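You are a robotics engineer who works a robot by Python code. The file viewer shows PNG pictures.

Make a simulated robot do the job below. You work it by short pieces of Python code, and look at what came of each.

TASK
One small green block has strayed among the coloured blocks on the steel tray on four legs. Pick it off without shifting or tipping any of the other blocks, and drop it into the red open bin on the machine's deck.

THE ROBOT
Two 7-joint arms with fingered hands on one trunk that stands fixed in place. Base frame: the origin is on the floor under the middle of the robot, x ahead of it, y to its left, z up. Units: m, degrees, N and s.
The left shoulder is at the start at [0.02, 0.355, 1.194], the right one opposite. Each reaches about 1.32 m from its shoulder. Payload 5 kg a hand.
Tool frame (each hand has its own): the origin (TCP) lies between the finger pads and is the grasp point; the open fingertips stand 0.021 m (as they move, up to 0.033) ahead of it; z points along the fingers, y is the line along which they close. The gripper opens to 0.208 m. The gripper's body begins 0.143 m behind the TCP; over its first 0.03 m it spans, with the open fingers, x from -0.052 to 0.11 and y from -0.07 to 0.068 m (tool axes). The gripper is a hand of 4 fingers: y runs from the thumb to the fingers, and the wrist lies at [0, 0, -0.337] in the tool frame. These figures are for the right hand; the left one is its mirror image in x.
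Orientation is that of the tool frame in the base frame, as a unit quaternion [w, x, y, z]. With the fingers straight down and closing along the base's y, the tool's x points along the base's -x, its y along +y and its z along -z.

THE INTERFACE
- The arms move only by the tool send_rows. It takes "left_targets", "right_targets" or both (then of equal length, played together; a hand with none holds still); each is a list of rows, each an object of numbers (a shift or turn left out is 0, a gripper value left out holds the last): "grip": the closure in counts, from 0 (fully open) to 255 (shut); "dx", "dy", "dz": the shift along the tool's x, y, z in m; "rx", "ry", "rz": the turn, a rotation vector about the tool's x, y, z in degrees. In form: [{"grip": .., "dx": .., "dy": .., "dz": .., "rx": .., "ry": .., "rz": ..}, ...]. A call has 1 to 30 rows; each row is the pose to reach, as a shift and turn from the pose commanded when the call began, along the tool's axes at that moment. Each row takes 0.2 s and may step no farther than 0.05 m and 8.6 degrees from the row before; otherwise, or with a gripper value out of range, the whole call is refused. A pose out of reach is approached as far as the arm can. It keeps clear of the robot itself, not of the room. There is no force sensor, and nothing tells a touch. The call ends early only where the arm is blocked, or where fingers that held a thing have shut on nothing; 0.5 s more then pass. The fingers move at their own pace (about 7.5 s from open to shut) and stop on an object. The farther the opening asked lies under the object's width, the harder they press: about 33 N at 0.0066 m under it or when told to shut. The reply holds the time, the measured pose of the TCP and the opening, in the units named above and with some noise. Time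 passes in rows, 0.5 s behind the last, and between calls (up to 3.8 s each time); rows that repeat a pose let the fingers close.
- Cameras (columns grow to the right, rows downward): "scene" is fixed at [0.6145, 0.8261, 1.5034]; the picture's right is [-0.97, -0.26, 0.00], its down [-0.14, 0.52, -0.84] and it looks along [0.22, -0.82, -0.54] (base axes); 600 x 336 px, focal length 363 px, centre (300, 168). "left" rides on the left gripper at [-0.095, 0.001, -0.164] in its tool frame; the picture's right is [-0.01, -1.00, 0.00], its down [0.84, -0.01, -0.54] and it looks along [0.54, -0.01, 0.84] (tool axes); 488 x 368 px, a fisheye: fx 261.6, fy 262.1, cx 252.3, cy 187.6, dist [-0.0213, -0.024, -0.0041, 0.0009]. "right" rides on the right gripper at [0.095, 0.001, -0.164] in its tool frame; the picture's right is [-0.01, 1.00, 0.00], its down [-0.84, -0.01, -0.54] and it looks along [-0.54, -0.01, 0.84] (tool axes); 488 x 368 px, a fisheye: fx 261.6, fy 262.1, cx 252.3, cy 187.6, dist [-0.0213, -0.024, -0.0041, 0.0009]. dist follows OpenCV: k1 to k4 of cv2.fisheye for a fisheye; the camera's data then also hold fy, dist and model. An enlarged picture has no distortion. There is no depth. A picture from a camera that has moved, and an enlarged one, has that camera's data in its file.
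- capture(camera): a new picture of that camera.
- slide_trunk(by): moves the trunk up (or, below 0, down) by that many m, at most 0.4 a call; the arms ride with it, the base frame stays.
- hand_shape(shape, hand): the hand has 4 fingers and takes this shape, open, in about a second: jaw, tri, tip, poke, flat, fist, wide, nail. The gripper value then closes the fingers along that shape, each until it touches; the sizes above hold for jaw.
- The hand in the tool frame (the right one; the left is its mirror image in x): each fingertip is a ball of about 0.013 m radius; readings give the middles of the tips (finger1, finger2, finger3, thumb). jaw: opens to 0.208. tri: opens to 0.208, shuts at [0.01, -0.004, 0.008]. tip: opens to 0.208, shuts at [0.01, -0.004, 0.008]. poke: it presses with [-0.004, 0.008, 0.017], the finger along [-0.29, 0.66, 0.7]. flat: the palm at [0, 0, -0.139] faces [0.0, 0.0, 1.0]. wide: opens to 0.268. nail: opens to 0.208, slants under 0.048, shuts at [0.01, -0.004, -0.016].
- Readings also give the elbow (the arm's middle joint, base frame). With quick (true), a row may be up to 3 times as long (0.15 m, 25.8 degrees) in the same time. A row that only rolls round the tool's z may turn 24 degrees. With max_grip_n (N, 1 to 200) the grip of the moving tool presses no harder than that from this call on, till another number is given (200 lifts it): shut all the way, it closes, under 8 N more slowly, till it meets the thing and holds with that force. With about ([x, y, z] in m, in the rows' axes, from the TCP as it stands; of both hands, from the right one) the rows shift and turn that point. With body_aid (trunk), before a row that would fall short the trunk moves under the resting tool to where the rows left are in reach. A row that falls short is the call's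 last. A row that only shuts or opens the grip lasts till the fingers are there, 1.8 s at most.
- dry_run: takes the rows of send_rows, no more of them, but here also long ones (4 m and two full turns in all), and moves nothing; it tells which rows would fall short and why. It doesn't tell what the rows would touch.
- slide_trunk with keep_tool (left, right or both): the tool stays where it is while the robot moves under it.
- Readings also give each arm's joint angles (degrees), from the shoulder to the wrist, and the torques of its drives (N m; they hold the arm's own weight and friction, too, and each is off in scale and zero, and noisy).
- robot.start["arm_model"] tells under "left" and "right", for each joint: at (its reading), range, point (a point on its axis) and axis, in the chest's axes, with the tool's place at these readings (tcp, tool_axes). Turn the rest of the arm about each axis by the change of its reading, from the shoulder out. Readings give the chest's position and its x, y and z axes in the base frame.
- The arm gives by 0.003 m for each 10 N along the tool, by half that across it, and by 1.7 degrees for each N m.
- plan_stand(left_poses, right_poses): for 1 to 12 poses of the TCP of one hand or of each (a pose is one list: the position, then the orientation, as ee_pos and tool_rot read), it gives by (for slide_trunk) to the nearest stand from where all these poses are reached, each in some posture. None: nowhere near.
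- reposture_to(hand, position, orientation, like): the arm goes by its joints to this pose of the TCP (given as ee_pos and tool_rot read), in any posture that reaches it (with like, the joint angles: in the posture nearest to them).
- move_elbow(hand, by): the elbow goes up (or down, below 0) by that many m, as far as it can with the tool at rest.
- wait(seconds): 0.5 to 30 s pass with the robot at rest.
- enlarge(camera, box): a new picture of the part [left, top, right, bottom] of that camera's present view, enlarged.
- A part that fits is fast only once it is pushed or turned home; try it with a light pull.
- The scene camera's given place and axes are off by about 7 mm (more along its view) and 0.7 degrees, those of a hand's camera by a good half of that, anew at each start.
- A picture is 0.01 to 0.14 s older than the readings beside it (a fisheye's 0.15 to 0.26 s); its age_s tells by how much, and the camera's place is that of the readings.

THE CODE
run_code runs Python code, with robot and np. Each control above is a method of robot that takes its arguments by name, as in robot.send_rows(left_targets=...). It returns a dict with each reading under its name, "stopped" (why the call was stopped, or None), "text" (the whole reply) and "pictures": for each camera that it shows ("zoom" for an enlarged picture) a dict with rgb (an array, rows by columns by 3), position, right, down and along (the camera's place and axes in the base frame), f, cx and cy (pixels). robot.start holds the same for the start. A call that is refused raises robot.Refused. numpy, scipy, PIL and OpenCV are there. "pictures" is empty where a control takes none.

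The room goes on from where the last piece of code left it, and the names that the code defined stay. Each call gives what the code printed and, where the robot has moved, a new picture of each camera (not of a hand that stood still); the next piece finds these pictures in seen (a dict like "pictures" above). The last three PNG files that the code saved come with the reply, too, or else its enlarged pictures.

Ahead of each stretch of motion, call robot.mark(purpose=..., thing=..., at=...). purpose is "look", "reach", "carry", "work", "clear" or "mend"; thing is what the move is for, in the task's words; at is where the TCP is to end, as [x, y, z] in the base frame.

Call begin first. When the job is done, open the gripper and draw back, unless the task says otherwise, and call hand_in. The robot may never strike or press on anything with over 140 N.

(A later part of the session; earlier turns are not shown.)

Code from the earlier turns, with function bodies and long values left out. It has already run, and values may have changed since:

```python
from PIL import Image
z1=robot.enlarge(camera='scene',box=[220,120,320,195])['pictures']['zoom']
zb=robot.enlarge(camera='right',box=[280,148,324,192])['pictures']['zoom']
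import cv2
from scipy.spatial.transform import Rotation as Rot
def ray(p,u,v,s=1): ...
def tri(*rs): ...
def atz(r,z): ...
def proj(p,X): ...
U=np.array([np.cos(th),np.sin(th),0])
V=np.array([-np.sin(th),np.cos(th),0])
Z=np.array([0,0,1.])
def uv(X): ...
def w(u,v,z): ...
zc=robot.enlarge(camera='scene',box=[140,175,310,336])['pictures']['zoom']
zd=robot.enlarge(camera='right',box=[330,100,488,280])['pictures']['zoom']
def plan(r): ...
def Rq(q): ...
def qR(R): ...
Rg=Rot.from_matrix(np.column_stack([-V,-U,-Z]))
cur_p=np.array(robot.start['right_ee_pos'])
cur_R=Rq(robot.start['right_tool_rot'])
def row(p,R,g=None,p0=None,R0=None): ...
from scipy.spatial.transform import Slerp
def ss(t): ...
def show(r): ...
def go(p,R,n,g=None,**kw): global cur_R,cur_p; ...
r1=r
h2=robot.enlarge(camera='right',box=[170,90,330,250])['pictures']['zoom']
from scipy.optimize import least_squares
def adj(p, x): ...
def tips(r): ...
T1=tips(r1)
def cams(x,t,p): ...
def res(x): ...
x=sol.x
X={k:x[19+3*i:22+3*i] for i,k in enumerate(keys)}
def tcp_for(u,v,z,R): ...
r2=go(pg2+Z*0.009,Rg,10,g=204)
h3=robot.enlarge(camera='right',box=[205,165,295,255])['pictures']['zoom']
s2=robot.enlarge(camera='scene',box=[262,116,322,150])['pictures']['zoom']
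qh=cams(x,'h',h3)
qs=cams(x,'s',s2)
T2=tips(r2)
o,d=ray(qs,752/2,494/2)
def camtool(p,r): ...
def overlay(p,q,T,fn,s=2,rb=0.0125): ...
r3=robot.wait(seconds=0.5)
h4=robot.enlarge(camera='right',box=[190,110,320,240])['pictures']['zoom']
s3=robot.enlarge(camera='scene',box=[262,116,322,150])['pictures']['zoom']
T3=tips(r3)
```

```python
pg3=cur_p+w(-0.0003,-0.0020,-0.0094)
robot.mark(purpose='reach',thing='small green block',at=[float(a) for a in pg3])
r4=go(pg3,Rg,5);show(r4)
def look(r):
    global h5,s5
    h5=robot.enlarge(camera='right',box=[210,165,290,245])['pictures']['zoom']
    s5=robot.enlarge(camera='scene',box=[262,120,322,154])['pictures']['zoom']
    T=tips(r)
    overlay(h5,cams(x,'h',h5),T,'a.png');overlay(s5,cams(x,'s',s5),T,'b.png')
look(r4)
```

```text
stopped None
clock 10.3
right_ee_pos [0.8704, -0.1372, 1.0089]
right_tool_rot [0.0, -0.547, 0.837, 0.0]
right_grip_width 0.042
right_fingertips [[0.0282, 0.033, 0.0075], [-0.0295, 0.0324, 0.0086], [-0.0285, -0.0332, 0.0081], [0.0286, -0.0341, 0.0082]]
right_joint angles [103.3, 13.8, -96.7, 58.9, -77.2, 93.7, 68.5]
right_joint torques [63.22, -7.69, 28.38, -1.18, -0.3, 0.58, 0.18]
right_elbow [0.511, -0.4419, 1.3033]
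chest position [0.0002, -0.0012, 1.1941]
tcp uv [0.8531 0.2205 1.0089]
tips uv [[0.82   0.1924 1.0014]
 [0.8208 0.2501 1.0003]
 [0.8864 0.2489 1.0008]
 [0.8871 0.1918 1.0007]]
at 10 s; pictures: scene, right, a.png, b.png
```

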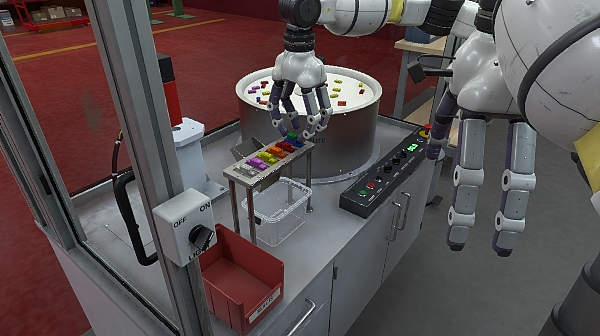

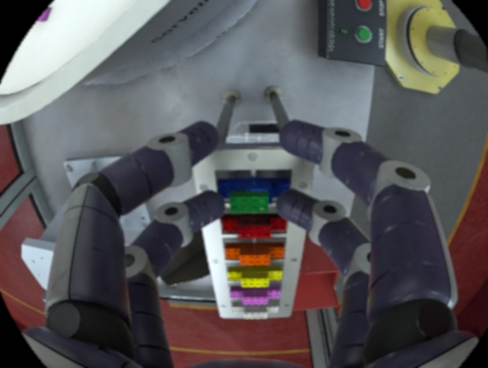

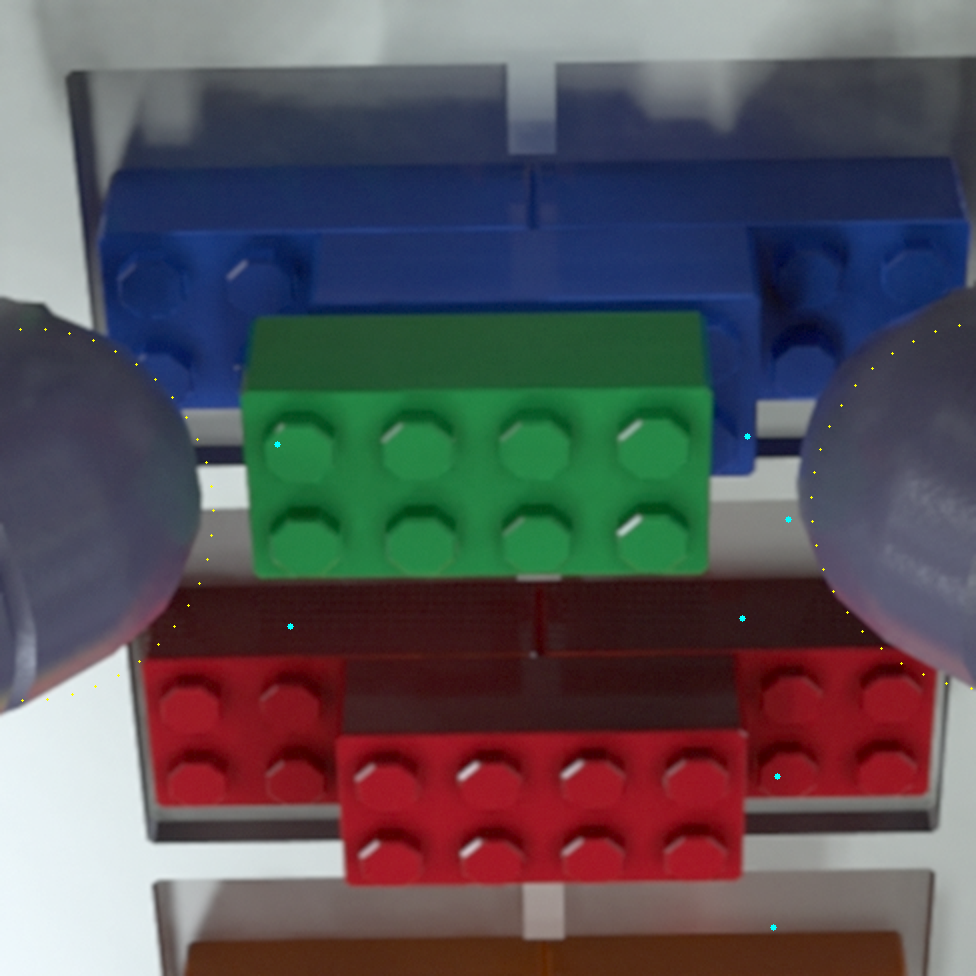

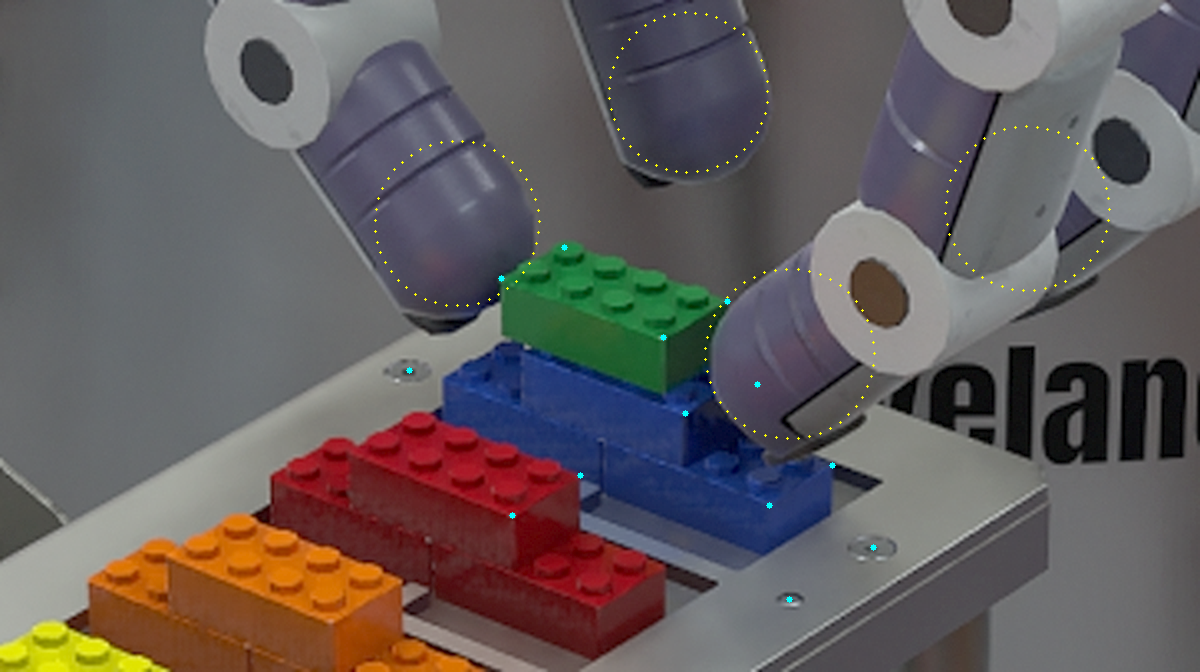

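```python
pg4=cur_p+w(0,0,-0.0007)
rows=[row(pg4,Rg,g) for g in (204,209,214,219,223,223)]
r5=robot.send_rows(right_targets=rows,max_grip_n=5);cur_p=pg4
show(r5);print(r5['text'][:200]);look(r5)
```

```text
stopped None
clock 12.3
right_ee_pos [0.87, -0.1366, 1.006]
right_tool_rot [0.0, -0.547, 0.837, 0.0]
right_grip_width 0.0288
right_fingertips [[0.0296, 0.0204, 0.0059], [-0.0284, 0.0257, 0.0083], [-0.0286, -0.029, 0.008], [0.0292, -0.0239, 0.0073]]
right_joint angles [103.3, 13.8, -96.7, 58.9, -77.2, 93.7, 68.4]
right_joint torques [63.25, -4.91, 30.98, 1.04, -0.39, 0.59, -0.58]
right_elbow [0.5118, -0.4399, 1.304]
chest position [0.0001, -0.0012, 1.1941]
tcp uv [0.8525 0.2209 1.006 ]
tips uv [[0.832  0.1914 1.0001]
 [0.8269 0.2494 0.9977]
 [0.8816 0.2494 0.998 ]
 [0.8763 0.1916 0.9987]]
clock: 12.3
left_ee_pos: [0.4883, 0.2945, 1.1605]
left_tool_rot: [0.0, -0.041, 0.999, -0.001]
left_grip_width: 0.2077
left_shape: jaw
left_fingertips: [[-0.0293, 0.117, 0.0078], [0.0287, 0.1167, 0.007
at 12 s; pictures: scene, right, a.png, b.png
```

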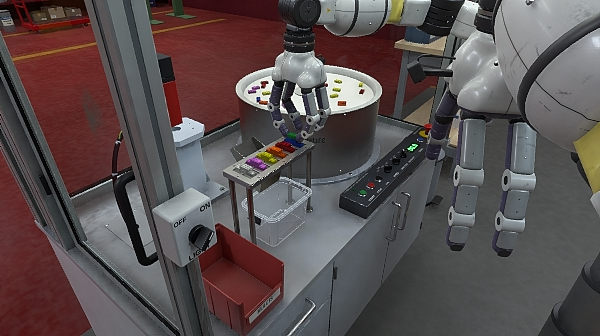

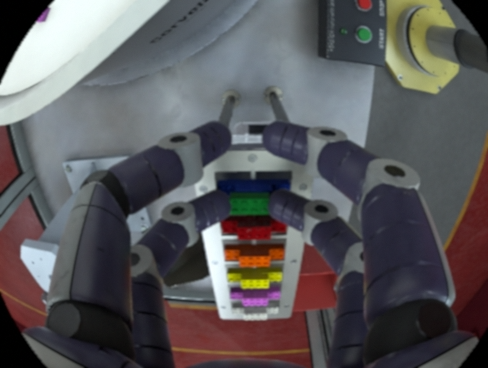

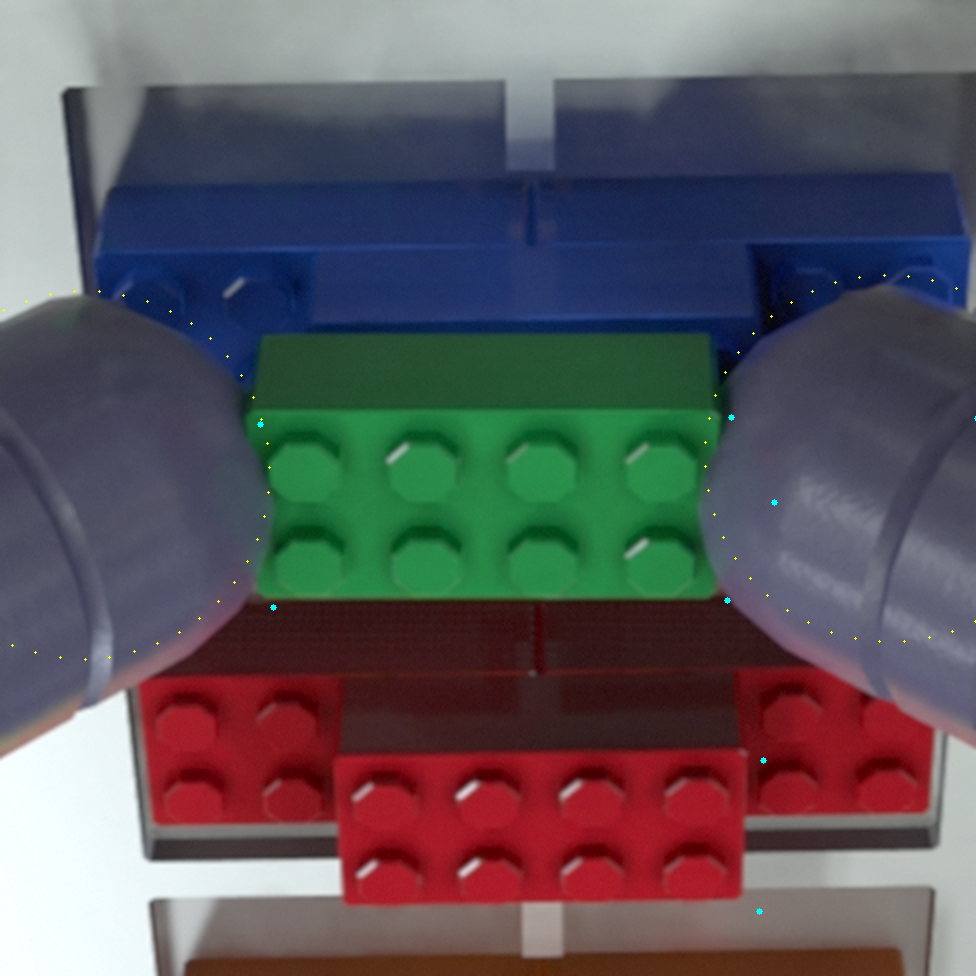

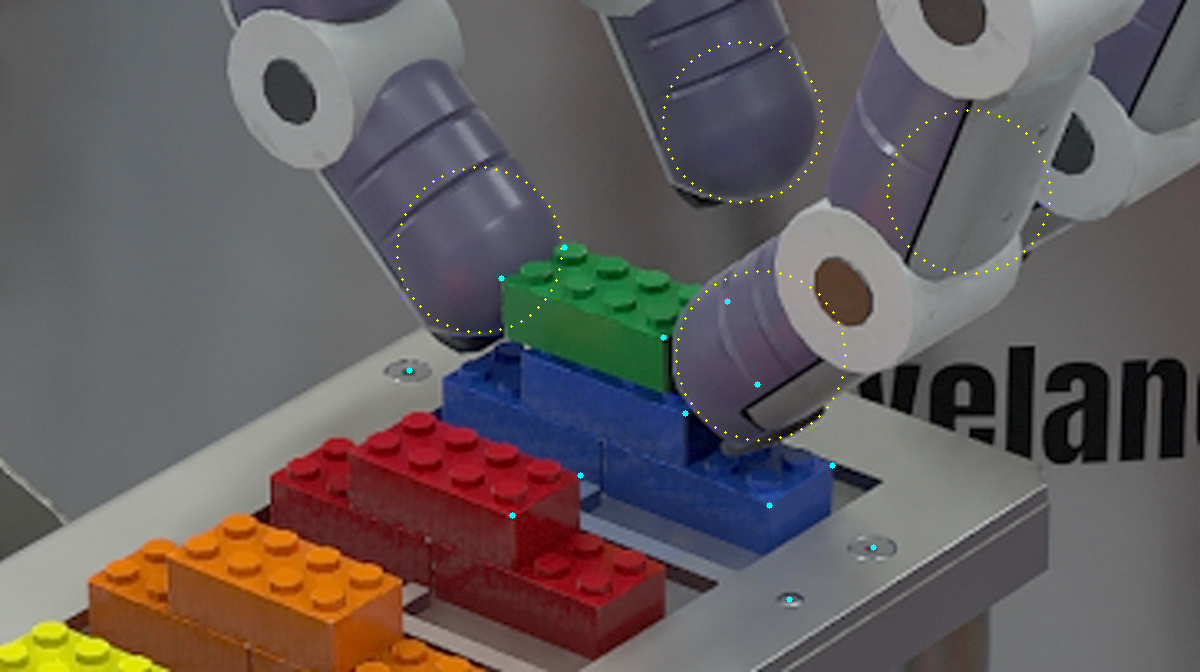

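```python
pl=cur_p+Z*0.05
robot.mark(purpose='carry',thing='small green block',at=[float(a) for a in pl])
r6=go(pl,Rg,8);show(r6)
h6=robot.enlarge(camera='right',box=[190,130,310,250])['pictures']['zoom']
s6=robot.enlarge(camera='scene',box=[220,110,330,185])['pictures']['zoom']
overlay(h6,cams(x,'h',h6),[],'a.png');overlay(s6,cams(x,'s',s6),[],'b.png')
```

```text
stopped None
clock 14.2
right_ee_pos [0.8716, -0.1381, 1.057]
right_tool_rot [0.0, -0.547, 0.837, 0.001]
right_grip_width 0.0287
right_fingertips [[0.0296, 0.0204, 0.0059], [-0.0284, 0.0257, 0.0083], [-0.0286, -0.029, 0.008], [0.0292, -0.0239, 0.0073]]
right_joint angles [105.8, 12.7, -95.5, 55.9, -76.1, 96.9, 67.1]
right_joint torques [62.43, -8.39, 27.05, 0.18, -0.42, 0.69, -0.24]
right_elbow [0.5061, -0.4326, 1.3253]
chest position [-0.0, -0.0012, 1.1941]
tcp uv [0.8546 0.2202 1.057 ]
tips uv [[0.834  0.1906 1.0511]
 [0.829  0.2487 1.0488]
 [0.8837 0.2487 1.049 ]
 [0.8783 0.1909 1.0496]]
at 14 s; pictures: scene, right, a.png, b.png
```

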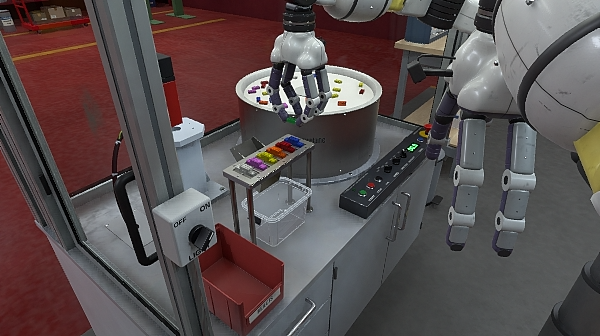

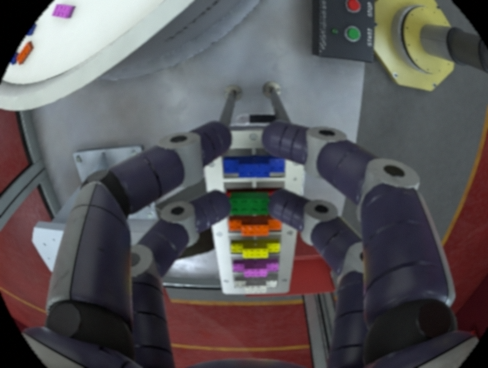

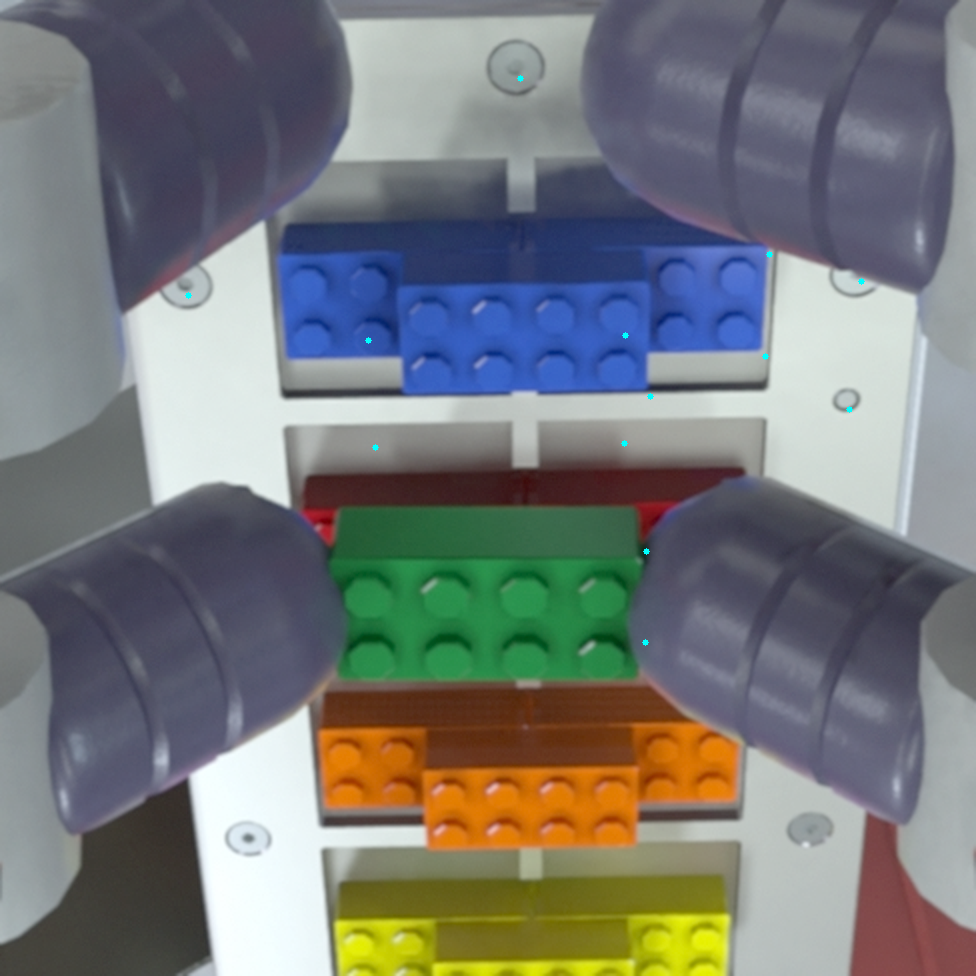

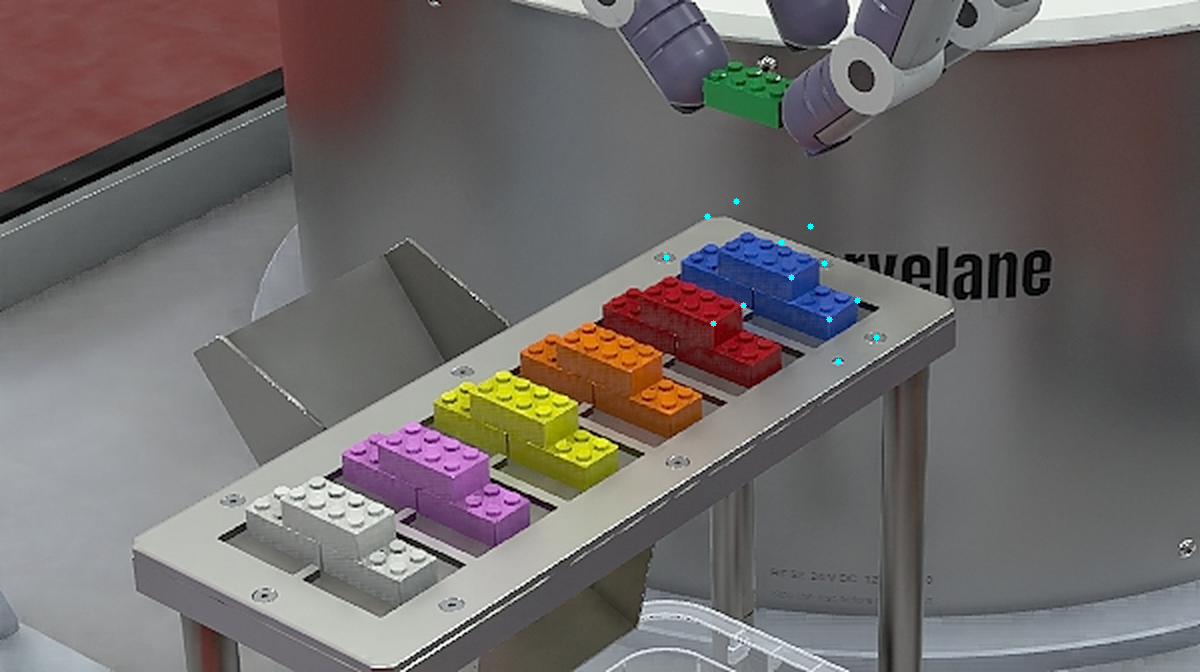

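```python
qc=cams(x,'s',zc);qd=cams(x,'h0',zd)
for n,a,b in [('bin top front right',(1268,548),(383,270)),('bin bot front right',(1266,770),(283,229)),('bin top front left',(990,812),(510,355))]:
    Y,e=tri(ray(qc,*a,3),ray(qd,*b,2));print(n,uv(Y),e)
for n,a in [('top fr',(1268,548)),('top fl',(990,812)),('top br',(858,302))]:
    print(n,uv(atz(ray(qc,*a,3),0.838)))
for n,a in [('tray',(89,228)),('tray',(214,291)),('tray',(499,108))]:
    print(n,uv(atz(ray(cams(x,'s',z1),*a),0.9735)))
h7=robot.enlarge(camera='right',box=[230,220,370,340])['pictures']['zoom'];q7=cams(x,'h',h7)
im=np.array(Image.fromarray(h7['rgb']).resize((976,976),Image.LANCZOS))
for u_,v_ in [(0.645,0.543),(0.645,0.69),(0.877,0.543),(0.877,0.69)]:
    for z_ in (0.716,0.838): cv2.circle(im,tuple(int(a) for a in proj(q7,w(u_,v_,z_))*2),4,(0,255,255),-1)
Image.fromarray(im).save('a.png')
# hand as spheres (tool frame), at 50 mm opening
sp=[]
for sx in (-1,1):
  for sy in (-1,1):
    pts=np.array([[0.037,0.008,0.016],[0.056,-0.02,0.021],[0.078,-0.068,0.023],[0.055,-0.14,0.024]])
    for i in range(3):
      for t in np.linspace(0,1,5):
        y_,z_,r_=pts[i]*(1-t)+pts[i+1]*t;sp.append([sx*0.029,sy*y_,z_,r_])
for z_ in (-0.17,-0.2,-0.23): sp.append([0,0,z_,0.08])
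for z_ in (-0.28,-0.337): sp.append([0,0,z_,0.075])
sp.append([0.095,0,-0.17,0.035]);sp=np.array(sp)
boxes={'tray':([0.79,0.21,0.715],[0.91,0.495,0.993]),'binR':([0.645,0.541,0.715],[0.88,0.549,0.84]),'binL':([0.645,0.684,0.715],[0.88,0.692,0.84]),'binB':([0.868,0.541,0.715],[0.88,0.692,0.84]),'binF':([0.643,0.541,0.715],[0.655,0.692,0.79]),'post':([0.56,0.745,0.7],[1.4,0.82,2.0]),'lefthand':([0.15,0.3,1.13],[0.48,0.63,1.6])}
def clear(p,R):
    c=np.array([uv(a) for a in p+R.apply(sp[:,:3])]);o={}
    for k,(lo,hi) in boxes.items():
        d=np.linalg.norm(np.maximum(np.maximum(np.array(lo)-c,c-np.array(hi)),0),axis=1)-sp[:,3];o[k]=round(float(d.min()),3)
    return o
bt=np.array([-0.0285,-0.0015,0.0105])
def pose(tu,tv,yaw,u_,v_,z_):
    R=Rot.from_rotvec(-V*tu+U*tv,degrees=True)*Rot.from_rotvec(Z*yaw,degrees=True)*Rg
    return w(u_,v_,z_)-R.apply(bt),R
for a in [(22,22,0,0.75,0.64,0.835),(25,20,0,0.745,0.635,0.83),(25,20,-20,0.755,0.635,0.83),(28,20,-20,0.76,0.635,0.825),(28,22,-35,0.765,0.635,0.825),(28,22,20,0.745,0.64,0.815)]:
    p,R=pose(*a);print(a,clear(p,R),np.linalg.norm(p+R.apply([0,0,-0.337])-[0.02,-0.355,1.194]))
    print('   ',robot.dry_run(right_targets=[row(*pose(a[0]*.6,a[1]*.6,a[2]*.6,0.73,0.45,1.03)),row(p+R.apply([0,0,-0.1]),R),row(p,R)])['text'].split('\n')[0])
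```

```text
bin top front right [0.6422 0.545  0.8522] [0.0006271845839761571, 0.0006271845839762244]
bin bot front right [0.6456 0.5497 0.7264] [0.0007066367899197368, 0.0007066367899195361]
bin top front left [0.642  0.6891 0.85  ] [0.0002294958146366595, 0.0002294958146365424]
top fr [0.6517 0.5354 0.838 ]
top fl [0.6491 0.6836 0.838 ]
top br [0.8843 0.5386 0.838 ]
tray [0.9018 0.4848 0.9735]
tray [0.7978 0.4849 0.9735]
tray [0.7973 0.2181 0.9735]
(22, 22, 0, 0.75, 0.64, 0.835) {'tray': 0.025, 'binR': -0.004, 'binL': 0.026, 'binB': 0.056, 'binF': 0.024, 'post': 0.087, 'lefthand': 0.069} 0.9314951520827947
    every row is in reach
(25, 20, 0, 0.745, 0.635, 0.83) {'tray': 0.028, 'binR': -0.01, 'binL': 0.031, 'binB': 0.063, 'binF': 0.015, 'post': 0.092, 'lefthand': 0.048} 0.9271110669308629
    every row is in reach
(25, 20, -20, 0.755, 0.635, 0.83) {'tray': 0.014, 'binR': -0.014, 'binL': 0.015, 'binB': 0.063, 'binF': 0.012, 'post': 0.076, 'lefthand': 0.049} 0.9303699031206863
    right hand would fall short: row 3 (row 3: the arm would meet the robot's body; short by 0.016 m and 0.0 degrees; no clear posture reaches the last pose from here; it does with the tool turned by [13.0, 0.0, 8.0] degrees about the base axes; with body_aid the robot looks for a place from which the rows are in reach)
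(28, 20, -20, 0.76, 0.635, 0.825) {'tray': 0.014, 'binR': -0.016, 'binL': 0.015, 'binB': 0.059, 'binF': 0.008, 'post': 0.076, 'lefthand': 0.042} 0.9276356653116115
    right hand would fall short: row 3 (row 3: the arm would meet the robot's body; short by 0.022 m and 0.0 degrees; the last pose is in reach with the trunk moved by -0.05 m; with body_aid the robot looks for a place from which the rows are in reach)
(28, 22, -35, 0.765, 0.635, 0.825) {'tray': 0.013, 'binR': -0.021, 'binL': 0.004, 'binB': 0.056, 'binF': 0.01, 'post': 0.065, 'lefthand': 0.044} 0.9227087720230053
    every row is in reach
(28, 22, 20, 0.745, 0.64, 0.815) {'tray': 0.045, 'binR': -0.023, 'binL': 0.02, 'binB': 0.053, 'binF': 0.01, 'post': 0.081, 'lefthand': 0.047} 0.9226808704258828
    every row is in reach
at 14 s; pictures: scene, a.png
```

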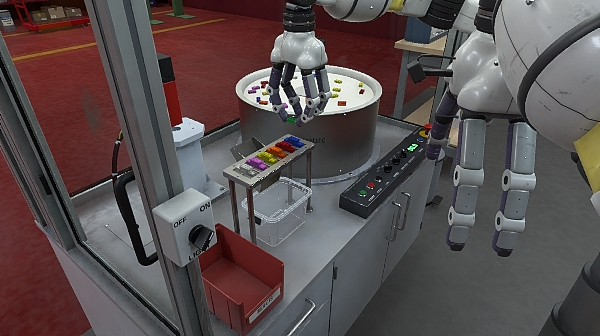

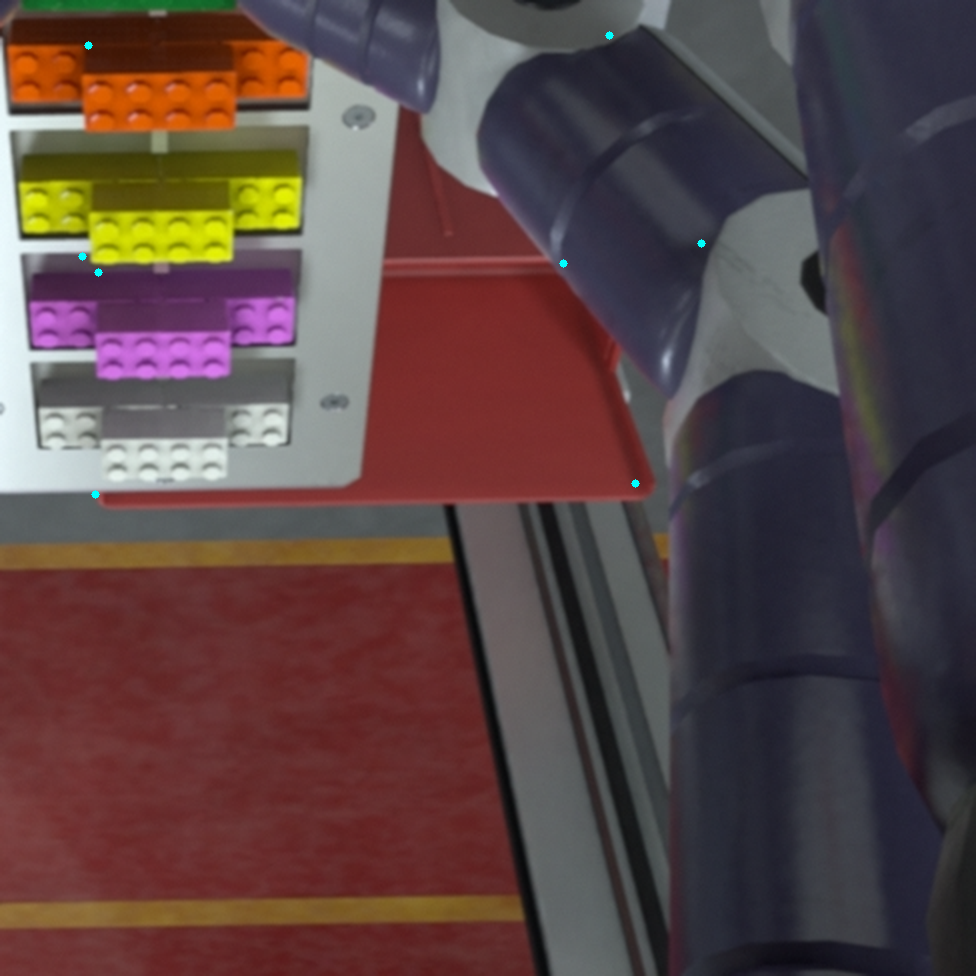

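```python
boxes.update({'binR':([0.641,0.541,0.725],[0.875,0.550,0.852]),'binL':([0.641,0.683,0.725],[0.875,0.692,0.852]),'binB':([0.862,0.541,0.725],[0.875,0.692,0.852]),'binF':([0.64,0.541,0.725],[0.652,0.692,0.80])})
for a in [(22,21,0,0.745,0.635,0.875),(22,21,0,0.745,0.64,0.868),(24,21,15,0.745,0.638,0.868),(24,21,30,0.745,0.636,0.868),(24,20,10,0.745,0.635,0.872)]:
    p,R=pose(*a);wr=p+R.apply([0,0,-0.337]);print(a,clear(p,R),uv(wr),np.linalg.norm(wr-[0.02,-0.355,1.194]))
pb,Rb=pose(23,21,10,0.745,0.636,0.872)
def bez(Ps,t):
    Ps=[np.array(a) for a in Ps]
    while len(Ps)>1: Ps=[a*(1-t)+b*t for a,b in zip(Ps[:-1],Ps[1:])]
    return Ps[0]
n=26;sl=Slerp([0,1],Rot.concatenate([cur_R,Rb]))
ctrl=[cur_p,w(0.72,0.28,1.09),w(0.69,0.56,1.05),pb]
path=[(bez(ctrl,ss((i+1)/n)),sl(min(1,ss((i+1)/n)*1.0)**0.9)) for i in range(n)]
for p,R in path:
    wr=p+R.apply([0,0,-0.337]);c=clear(p,R);print(uv(p),c['tray'],c['binR'],c['lefthand'],uv(wr),round(np.linalg.norm(wr-[0.02,-0.355,1.194]),3))
rows=[row(p,R) for p,R in path]
print(robot.dry_run(right_targets=rows)['text'])
```

```text
(22, 21, 0, 0.745, 0.635, 0.875) {'tray': 0.024, 'binR': 0.005, 'binL': 0.031, 'binB': 0.066, 'binF': 0.047, 'post': 0.092, 'lefthand': 0.063} [0.6183 0.487  1.1642] 0.9267548351872307
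(22, 21, 0, 0.745, 0.64, 0.868) {'tray': 0.028, 'binR': 0.006, 'binL': 0.025, 'binB': 0.063, 'binF': 0.041, 'post': 0.087, 'lefthand': 0.063} [0.6183 0.492  1.1572] 0.9313503137707339
(24, 21, 15, 0.745, 0.638, 0.868) {'tray': 0.037, 'binR': -0.009, 'binL': 0.036, 'binB': 0.057, 'binF': 0.051, 'post': 0.085, 'lefthand': 0.059} [0.6143 0.4906 1.1557] 0.9282187098733202
(24, 21, 30, 0.745, 0.636, 0.868) {'tray': 0.02, 'binR': -0.014, 'binL': 0.033, 'binB': 0.052, 'binF': 0.053, 'post': 0.076, 'lefthand': 0.066} [0.6206 0.4904 1.1594] 0.9309709628424032
(24, 20, 10, 0.745, 0.635, 0.872) {'tray': 0.034, 'binR': -0.005, 'binL': 0.036, 'binB': 0.061, 'binF': 0.051, 'post': 0.091, 'lefthand': 0.057} [0.6117 0.4927 1.1611] 0.9286153658084186
[0.8505 0.2211 1.0565] 0.039 0.335 0.274 [0.8494 0.2203 1.3935] 0.897
[0.8456 0.2235 1.0577] 0.041 0.334 0.268 [0.8419 0.2207 1.3947] 0.892
[0.838  0.2278 1.0595] 0.042 0.331 0.259 [0.8305 0.222  1.3964] 0.885
[0.8282 0.2343 1.0617] 0.043 0.327 0.247 [0.816  0.2248 1.3983] 0.876
[0.8167 0.2434 1.0638] 0.044 0.321 0.234 [0.799  0.2296 1.4001] 0.867
[0.8041 0.2555 1.0656] 0.048 0.313 0.219 [0.7804 0.2368 1.4013] 0.858
[0.7911 0.2707 1.0668] 0.051 0.301 0.203 [0.7607 0.2466 1.4016] 0.85
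[0.7781 0.2892 1.067 ] 0.052 0.288 0.189 [0.7407 0.2593 1.4006] 0.845
[0.7656 0.3107 1.0659] 0.051 0.271 0.167 [0.721  0.2747 1.398 ] 0.841
[0.7541 0.335  1.0632] 0.049 0.252 0.147 [0.7021 0.2926 1.3935] 0.841
[0.744  0.3615 1.0587] 0.045 0.232 0.129 [0.6845 0.3125 1.3868] 0.843
[0.7354 0.3895 1.0522] 0.041 0.21 0.113 [0.6685 0.3339 1.3778] 0.847
[0.7286 0.4182 1.0436] 0.035 0.188 0.099 [0.6544 0.3559 1.3663] 0.853
[0.7236 0.4468 1.0328] 0.029 0.166 0.087 [0.6424 0.3779 1.3526] 0.861
[0.7206 0.4744 1.0201] 0.021 0.145 0.078 [0.6326 0.399  1.3366] 0.87
[0.7193 0.5002 1.0056] 0.015 0.125 0.07 [0.6249 0.4186 1.3186] 0.88
[0.7197 0.5236 0.9895] 0.008 0.105 0.064 [0.6193 0.4361 1.2991] 0.889
[0.7215 0.5441 0.9724] 0.008 0.081 0.061 [0.6156 0.4509 1.2784] 0.898
[0.7245 0.5614 0.9547] 0.016 0.059 0.058 [0.6135 0.463  1.2573] 0.905
[0.7282 0.5754 0.9371] 0.023 0.04 0.058 [0.6127 0.4723 1.2364] 0.912
[0.7323 0.5862 0.9202] 0.028 0.024 0.058 [0.613  0.479  1.2165] 0.917
[0.7365 0.5942 0.9047] 0.029 0.012 0.059 [0.6139 0.4834 1.1984] 0.921
[0.7404 0.5996 0.8915] 0.03 0.005 0.06 [0.6152 0.486  1.183 ] 0.924
[0.7435 0.6031 0.8813] 0.031 -0.001 0.061 [0.6163 0.4874 1.1711] 0.926
[0.7455 0.605  0.8747] 0.031 -0.003 0.062 [0.6172 0.4879 1.1635] 0.927
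[0.7462 0.6056 0.8724] 0.031 -0.004 0.063 [0.6175 0.4881 1.1609] 0.927
every row is in reach
right fingertips at the last pose, as now bent (base frame): [[0.907, 0.238, 0.851], [0.914, 0.295, 0.863], [0.96, 0.28, 0.887], [0.946, 0.226, 0.87]]
at 14 s; pictures: scene
```

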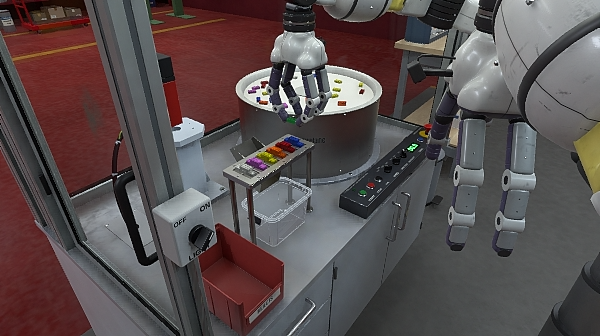

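```python
for a in [(22,21,-10,0.738,0.638,0.878),(20,21,-10,0.735,0.638,0.878),(20,22,-8,0.738,0.638,0.882),(20,22,-15,0.735,0.636,0.88)]:
    p,R=pose(*a);wr=p+R.apply([0,0,-0.337]);print(a,clear(p,R),uv(wr),np.linalg.norm(wr-[0.02,-0.355,1.194]))
pb,Rb=pose(21,21,-8,0.738,0.637,0.882)
n=26;sl=Slerp([0,1],Rot.concatenate([cur_R,Rb]))
ctrl=[cur_p,w(0.72,0.30,1.11),w(0.68,0.57,1.09),pb]
path=[(bez(ctrl,ss((i+1)/n)),sl(ss((i+1)/n)**0.9)) for i in range(n)]
for p,R in path[8:]:
    wr=p+R.apply([0,0,-0.337]);c=clear(p,R);print(uv(p),c['tray'],c['binR'],c['lefthand'],uv(wr),round(np.linalg.norm(wr-[0.02,-0.355,1.194]),3))
rows=[row(p,R) for p,R in path]
print(robot.dry_run(right_targets=rows)['text'])
```

```text
(22, 21, -10, 0.738, 0.638, 0.878) {'tray': 0.025, 'binR': 0.015, 'binL': 0.024, 'binB': 0.08, 'binF': 0.044, 'post': 0.083, 'lefthand': 0.052} [0.6067 0.491  1.1656] 0.9244990618520404
(20, 21, -10, 0.735, 0.638, 0.878) {'tray': 0.026, 'binR': 0.015, 'binL': 0.025, 'binB': 0.081, 'binF': 0.044, 'post': 0.083, 'lefthand': 0.06} [0.6145 0.4904 1.17  ] 0.9276877801167788
(20, 22, -8, 0.738, 0.638, 0.882) {'tray': 0.024, 'binR': 0.017, 'binL': 0.028, 'binB': 0.078, 'binF': 0.049, 'post': 0.084, 'lefthand': 0.064} [0.6188 0.4848 1.1717] 0.9248952010233382
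(20, 22, -15, 0.735, 0.636, 0.88) {'tray': 0.021, 'binR': 0.011, 'binL': 0.026, 'binB': 0.085, 'binF': 0.043, 'post': 0.081, 'lefthand': 0.058} [0.6125 0.4839 1.1688] 0.9210474731141001
[0.7637 0.3211 1.0814] 0.065 0.275 0.173 [0.7269 0.2806 1.4139] 0.853
[0.7514 0.3462 1.0811] 0.065 0.259 0.153 [0.7082 0.2989 1.412 ] 0.854
[0.7403 0.3731 1.0788] 0.063 0.241 0.136 [0.6905 0.319  1.4077] 0.856
[0.7308 0.4012 1.0741] 0.061 0.223 0.119 [0.6743 0.3404 1.4007] 0.861
[0.7229 0.4297 1.0669] 0.057 0.205 0.105 [0.6597 0.3622 1.391 ] 0.867
[0.7169 0.4578 1.0571] 0.052 0.187 0.092 [0.6471 0.3838 1.3784] 0.874
[0.7127 0.4847 1.0447] 0.044 0.17 0.081 [0.6364 0.4045 1.363 ] 0.882
[0.7103 0.5096 1.0298] 0.037 0.147 0.073 [0.6278 0.4235 1.345 ] 0.89
[0.7096 0.532  1.0128] 0.029 0.123 0.066 [0.6212 0.4403 1.3249] 0.897
[0.7104 0.5514 0.9942] 0.023 0.101 0.061 [0.6165 0.4546 1.3031] 0.904
[0.7124 0.5676 0.9746] 0.022 0.08 0.058 [0.6133 0.4662 1.2803] 0.91
[0.7154 0.5806 0.9546] 0.021 0.06 0.057 [0.6116 0.475  1.2574] 0.915
[0.7188 0.5905 0.9353] 0.018 0.044 0.056 [0.6109 0.4812 1.2353] 0.919
[0.7224 0.5976 0.9174] 0.02 0.032 0.056 [0.611  0.4853 1.2149] 0.921
[0.7258 0.6024 0.9019] 0.023 0.025 0.057 [0.6116 0.4877 1.1975] 0.924
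[0.7286 0.6054 0.8899] 0.024 0.021 0.057 [0.6123 0.4889 1.1839] 0.925
[0.7304 0.607  0.8821] 0.025 0.018 0.058 [0.6128 0.4893 1.1752] 0.926
[0.7311 0.6075 0.8794] 0.025 0.017 0.058 [0.613  0.4894 1.1721] 0.926
every row is in reach
right fingertips at the last pose, as now bent (base frame): [[0.888, 0.256, 0.857], [0.91, 0.306, 0.877], [0.952, 0.276, 0.893], [0.924, 0.231, 0.87]]
at 14 s; pictures: scene
```

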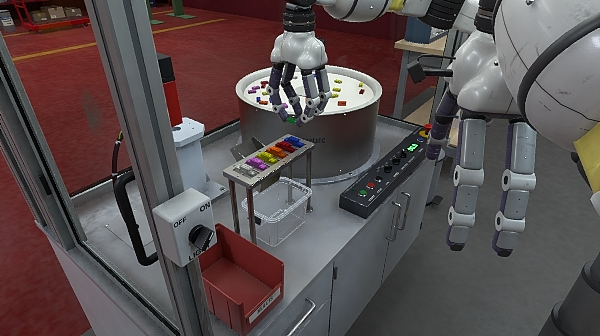

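```python
robot.mark(purpose='carry',thing='small green block to the red open bin',at=[float(a) for a in pb])
r7=robot.send_rows(right_targets=rows);cur_p,cur_R=pb,Rb;show(r7)
h8=robot.enlarge(camera='right',box=[130,60,370,300])['pictures']['zoom']
s8=robot.enlarge(camera='scene',box=[150,110,370,336])['pictures']['zoom']
Image.fromarray(h8['rgb']).resize((976,976),Image.LANCZOS).save('a.png')
Image.fromarray(s8['rgb']).resize((1200,672),Image.LANCZOS).save('b.png')
```

```text
stopped None
clock 19.9
right_ee_pos [0.9127, 0.2673, 0.8808]
right_tool_rot [0.251, -0.474, 0.843, -0.034]
right_grip_width 0.0287
right_fingertips [[0.0296, 0.0204, 0.0059], [-0.0284, 0.0257, 0.0083], [-0.0286, -0.029, 0.008], [0.0292, -0.0239, 0.0073]]
right_joint angles [94.7, -15.4, -103.2, 46.9, -97.7, 60.7, 99.0]
right_joint torques [57.77, -3.58, 24.06, -2.25, -2.0, -1.38, -0.3]
right_elbow [0.4984, -0.1876, 1.224]
chest position [0.0001, -0.0013, 1.1945]
tcp uv [0.7309 0.6084 0.8808]
tips uv [[0.712  0.5872 0.8581]
 [0.7116 0.6423 0.8771]
 [0.7627 0.6319 0.8936]
 [0.754  0.5796 0.8701]]
at 20 s; pictures: scene, right, a.png, b.png
```

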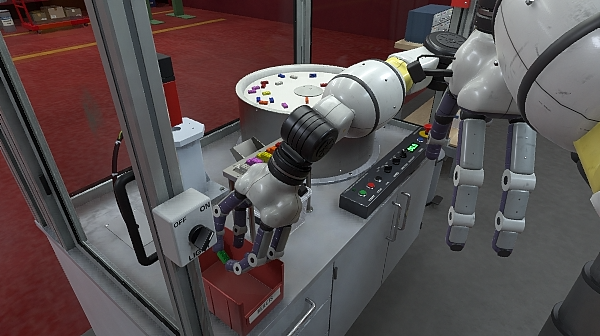

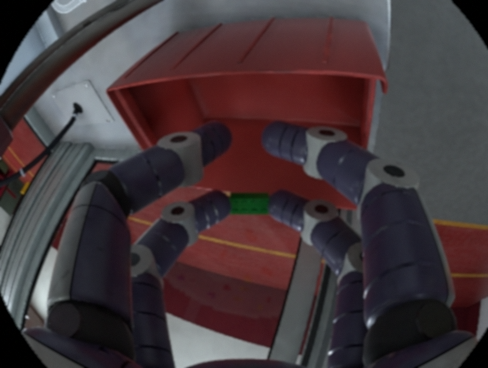

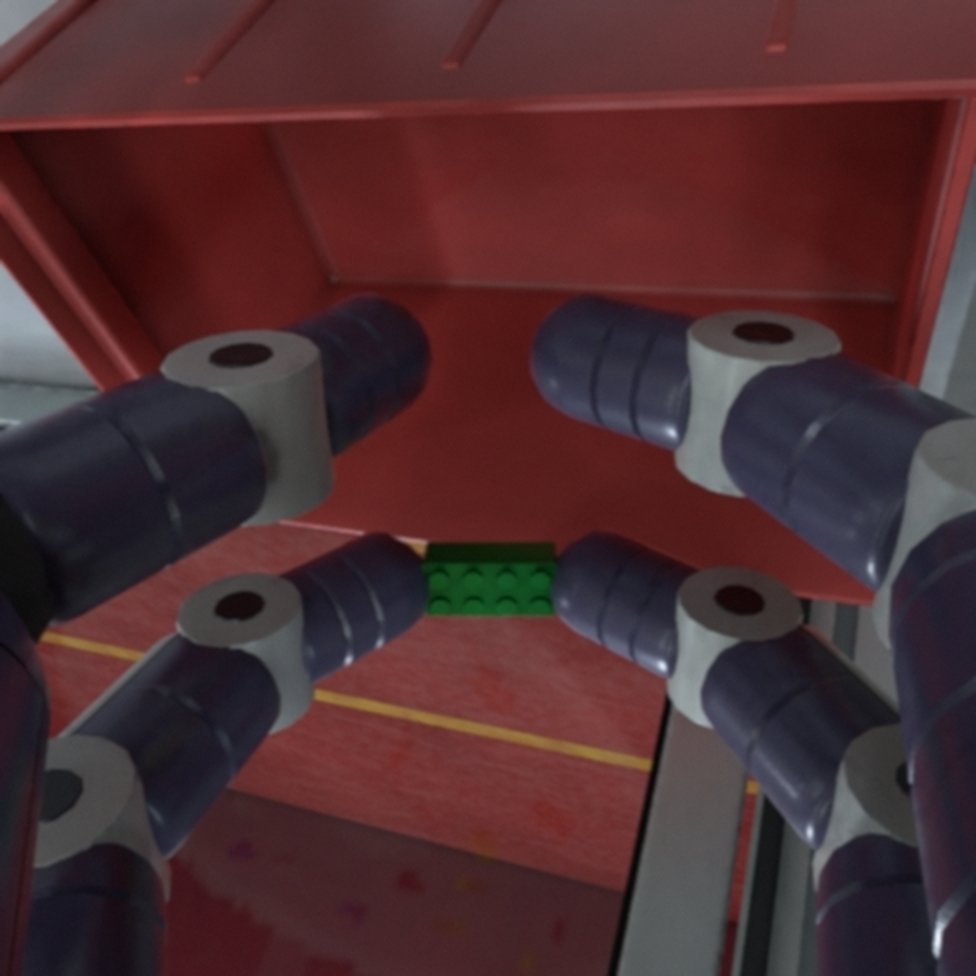

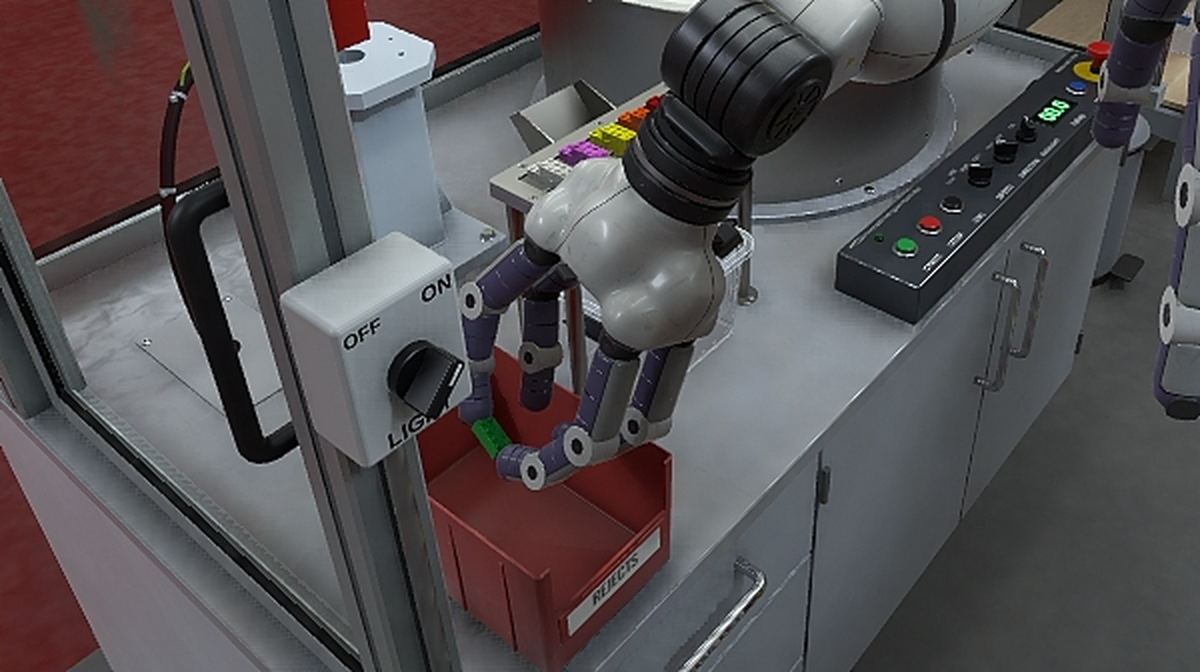

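```python
robot.mark(purpose='clear',thing='small green block',at=[float(a) for a in pb])
r8=robot.send_rows(right_targets=[{'grip':194}]);show(r8)
s9=robot.enlarge(camera='scene',box=[180,215,310,336])['pictures']['zoom']
Image.fromarray(s9['rgb']).resize((1200,672),Image.LANCZOS).save('b.png')
```

```text
stopped None
clock 20.8
right_ee_pos [0.9129, 0.2672, 0.881]
right_tool_rot [0.252, -0.474, 0.843, -0.034]
right_grip_width 0.0496
right_fingertips [[0.0287, 0.0367, 0.0081], [-0.0293, 0.0377, 0.0084], [-0.0283, -0.037, 0.0077], [0.0289, -0.038, 0.0093]]
right_joint angles [94.8, -15.4, -103.2, 47.0, -97.7, 60.7, 99.1]
right_joint torques [58.73, -5.32, 25.99, -2.19, -1.73, -1.03, -0.14]
right_elbow [0.4984, -0.1876, 1.224]
chest position [0.0001, -0.0012, 1.1945]
tcp uv [0.7312 0.6084 0.881 ]
tips uv [[0.6978 0.592  0.8518]
 [0.7007 0.6455 0.874 ]
 [0.7703 0.63   0.8964]
 [0.7681 0.5779 0.8728]]
at 21 s; pictures: scene, right, b.png
```

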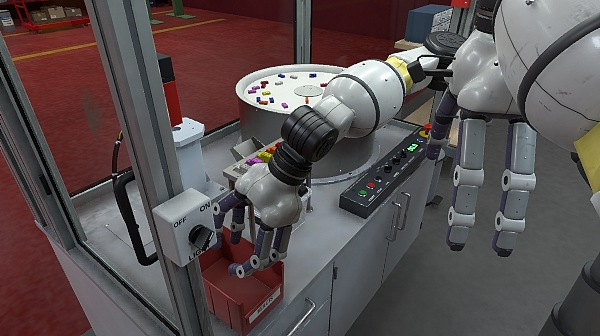

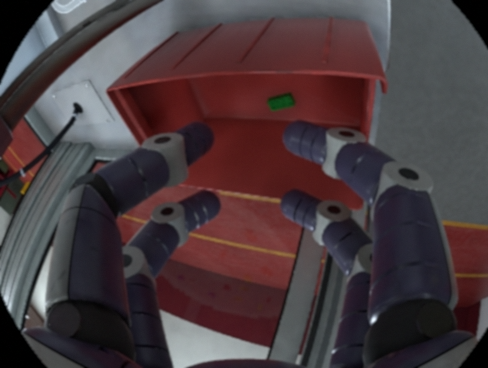

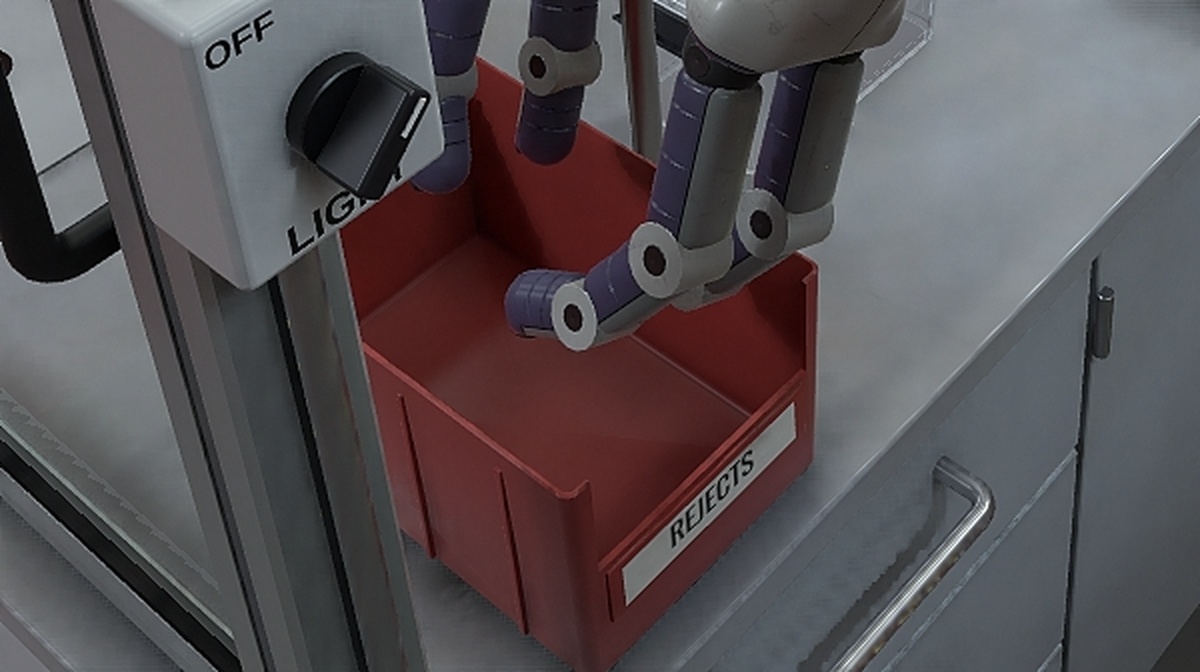

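```python
pe=w(0.72,0.40,1.14);Re=Rot.from_rotvec(-V*8+U*12,degrees=True)*Rg
n=20;sl=Slerp([0,1],Rot.concatenate([cur_R,Re]))
ctrl=[cur_p,w(0.69,0.58,1.04),w(0.71,0.50,1.12),pe]
path=[(bez(ctrl,ss((i+1)/n)),sl(ss((i+1)/n))) for i in range(n)]
cl=[clear(p,R) for p,R in path];m={k:min(c[k] for c in cl) for k in cl[0]};print(m)
rows=[row(p,R,194 if p[2]<1.06 else 140) for p,R in path]
t=robot.dry_run(right_targets=rows)['text'];print(t)
if t.startswith('every row') and min(m.values())>0.012:
    robot.mark(purpose='clear',thing='red open bin',at=[float(a) for a in pe])
    r9=robot.send_rows(right_targets=rows);cur_p,cur_R=pe,Re;show(r9)
    e1=robot.enlarge(camera='scene',box=[220,120,320,195])['pictures']['zoom']
    e2=robot.enlarge(camera='right',box=[170,110,330,270])['pictures']['zoom']
    Image.fromarray(np.vstack([z1['rgb'],e1['rgb']])).resize((1200,1344),Image.LANCZOS).save('a.png')
    Image.fromarray(e2['rgb']).resize((976,976),Image.LANCZOS).save('b.png')
```

```text
{'tray': 0.021, 'binR': 0.019, 'binL': 0.03, 'binB': 0.082, 'binF': 0.051, 'post': 0.086, 'lefthand': 0.054}
every row is in reach
right fingertips at the last pose, as now bent (base frame): [[0.778, 0.071, 1.122], [0.799, 0.124, 1.134], [0.867, 0.093, 1.144], [0.846, 0.04, 1.131]]
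stopped None
clock 25.2
right_ee_pos [0.8203, 0.0814, 1.141]
right_tool_rot [0.128, -0.541, 0.831, 0.0]
right_grip_width 0.0931
right_fingertips [[0.0289, 0.0588, 0.0079], [-0.0293, 0.0591, 0.0081], [-0.029, -0.06, 0.0074], [0.0298, -0.0587, 0.0089]]
right_joint angles [111.0, 4.1, -90.8, 64.3, -78.3, 86.6, 85.1]
right_joint torques [56.18, -2.76, 29.62, -1.29, -0.49, -0.37, -0.08]
right_elbow [0.4984, -0.3559, 1.3766]
chest position [0.0002, -0.0013, 1.1936]
tcp uv [0.7202 0.4011 1.141 ]
tips uv [[0.6633 0.3759 1.1191]
 [0.6625 0.4328 1.1312]
 [0.7804 0.4297 1.1483]
 [0.7798 0.3726 1.1342]]
at 25 s; pictures: scene, right, a.png, b.png
```

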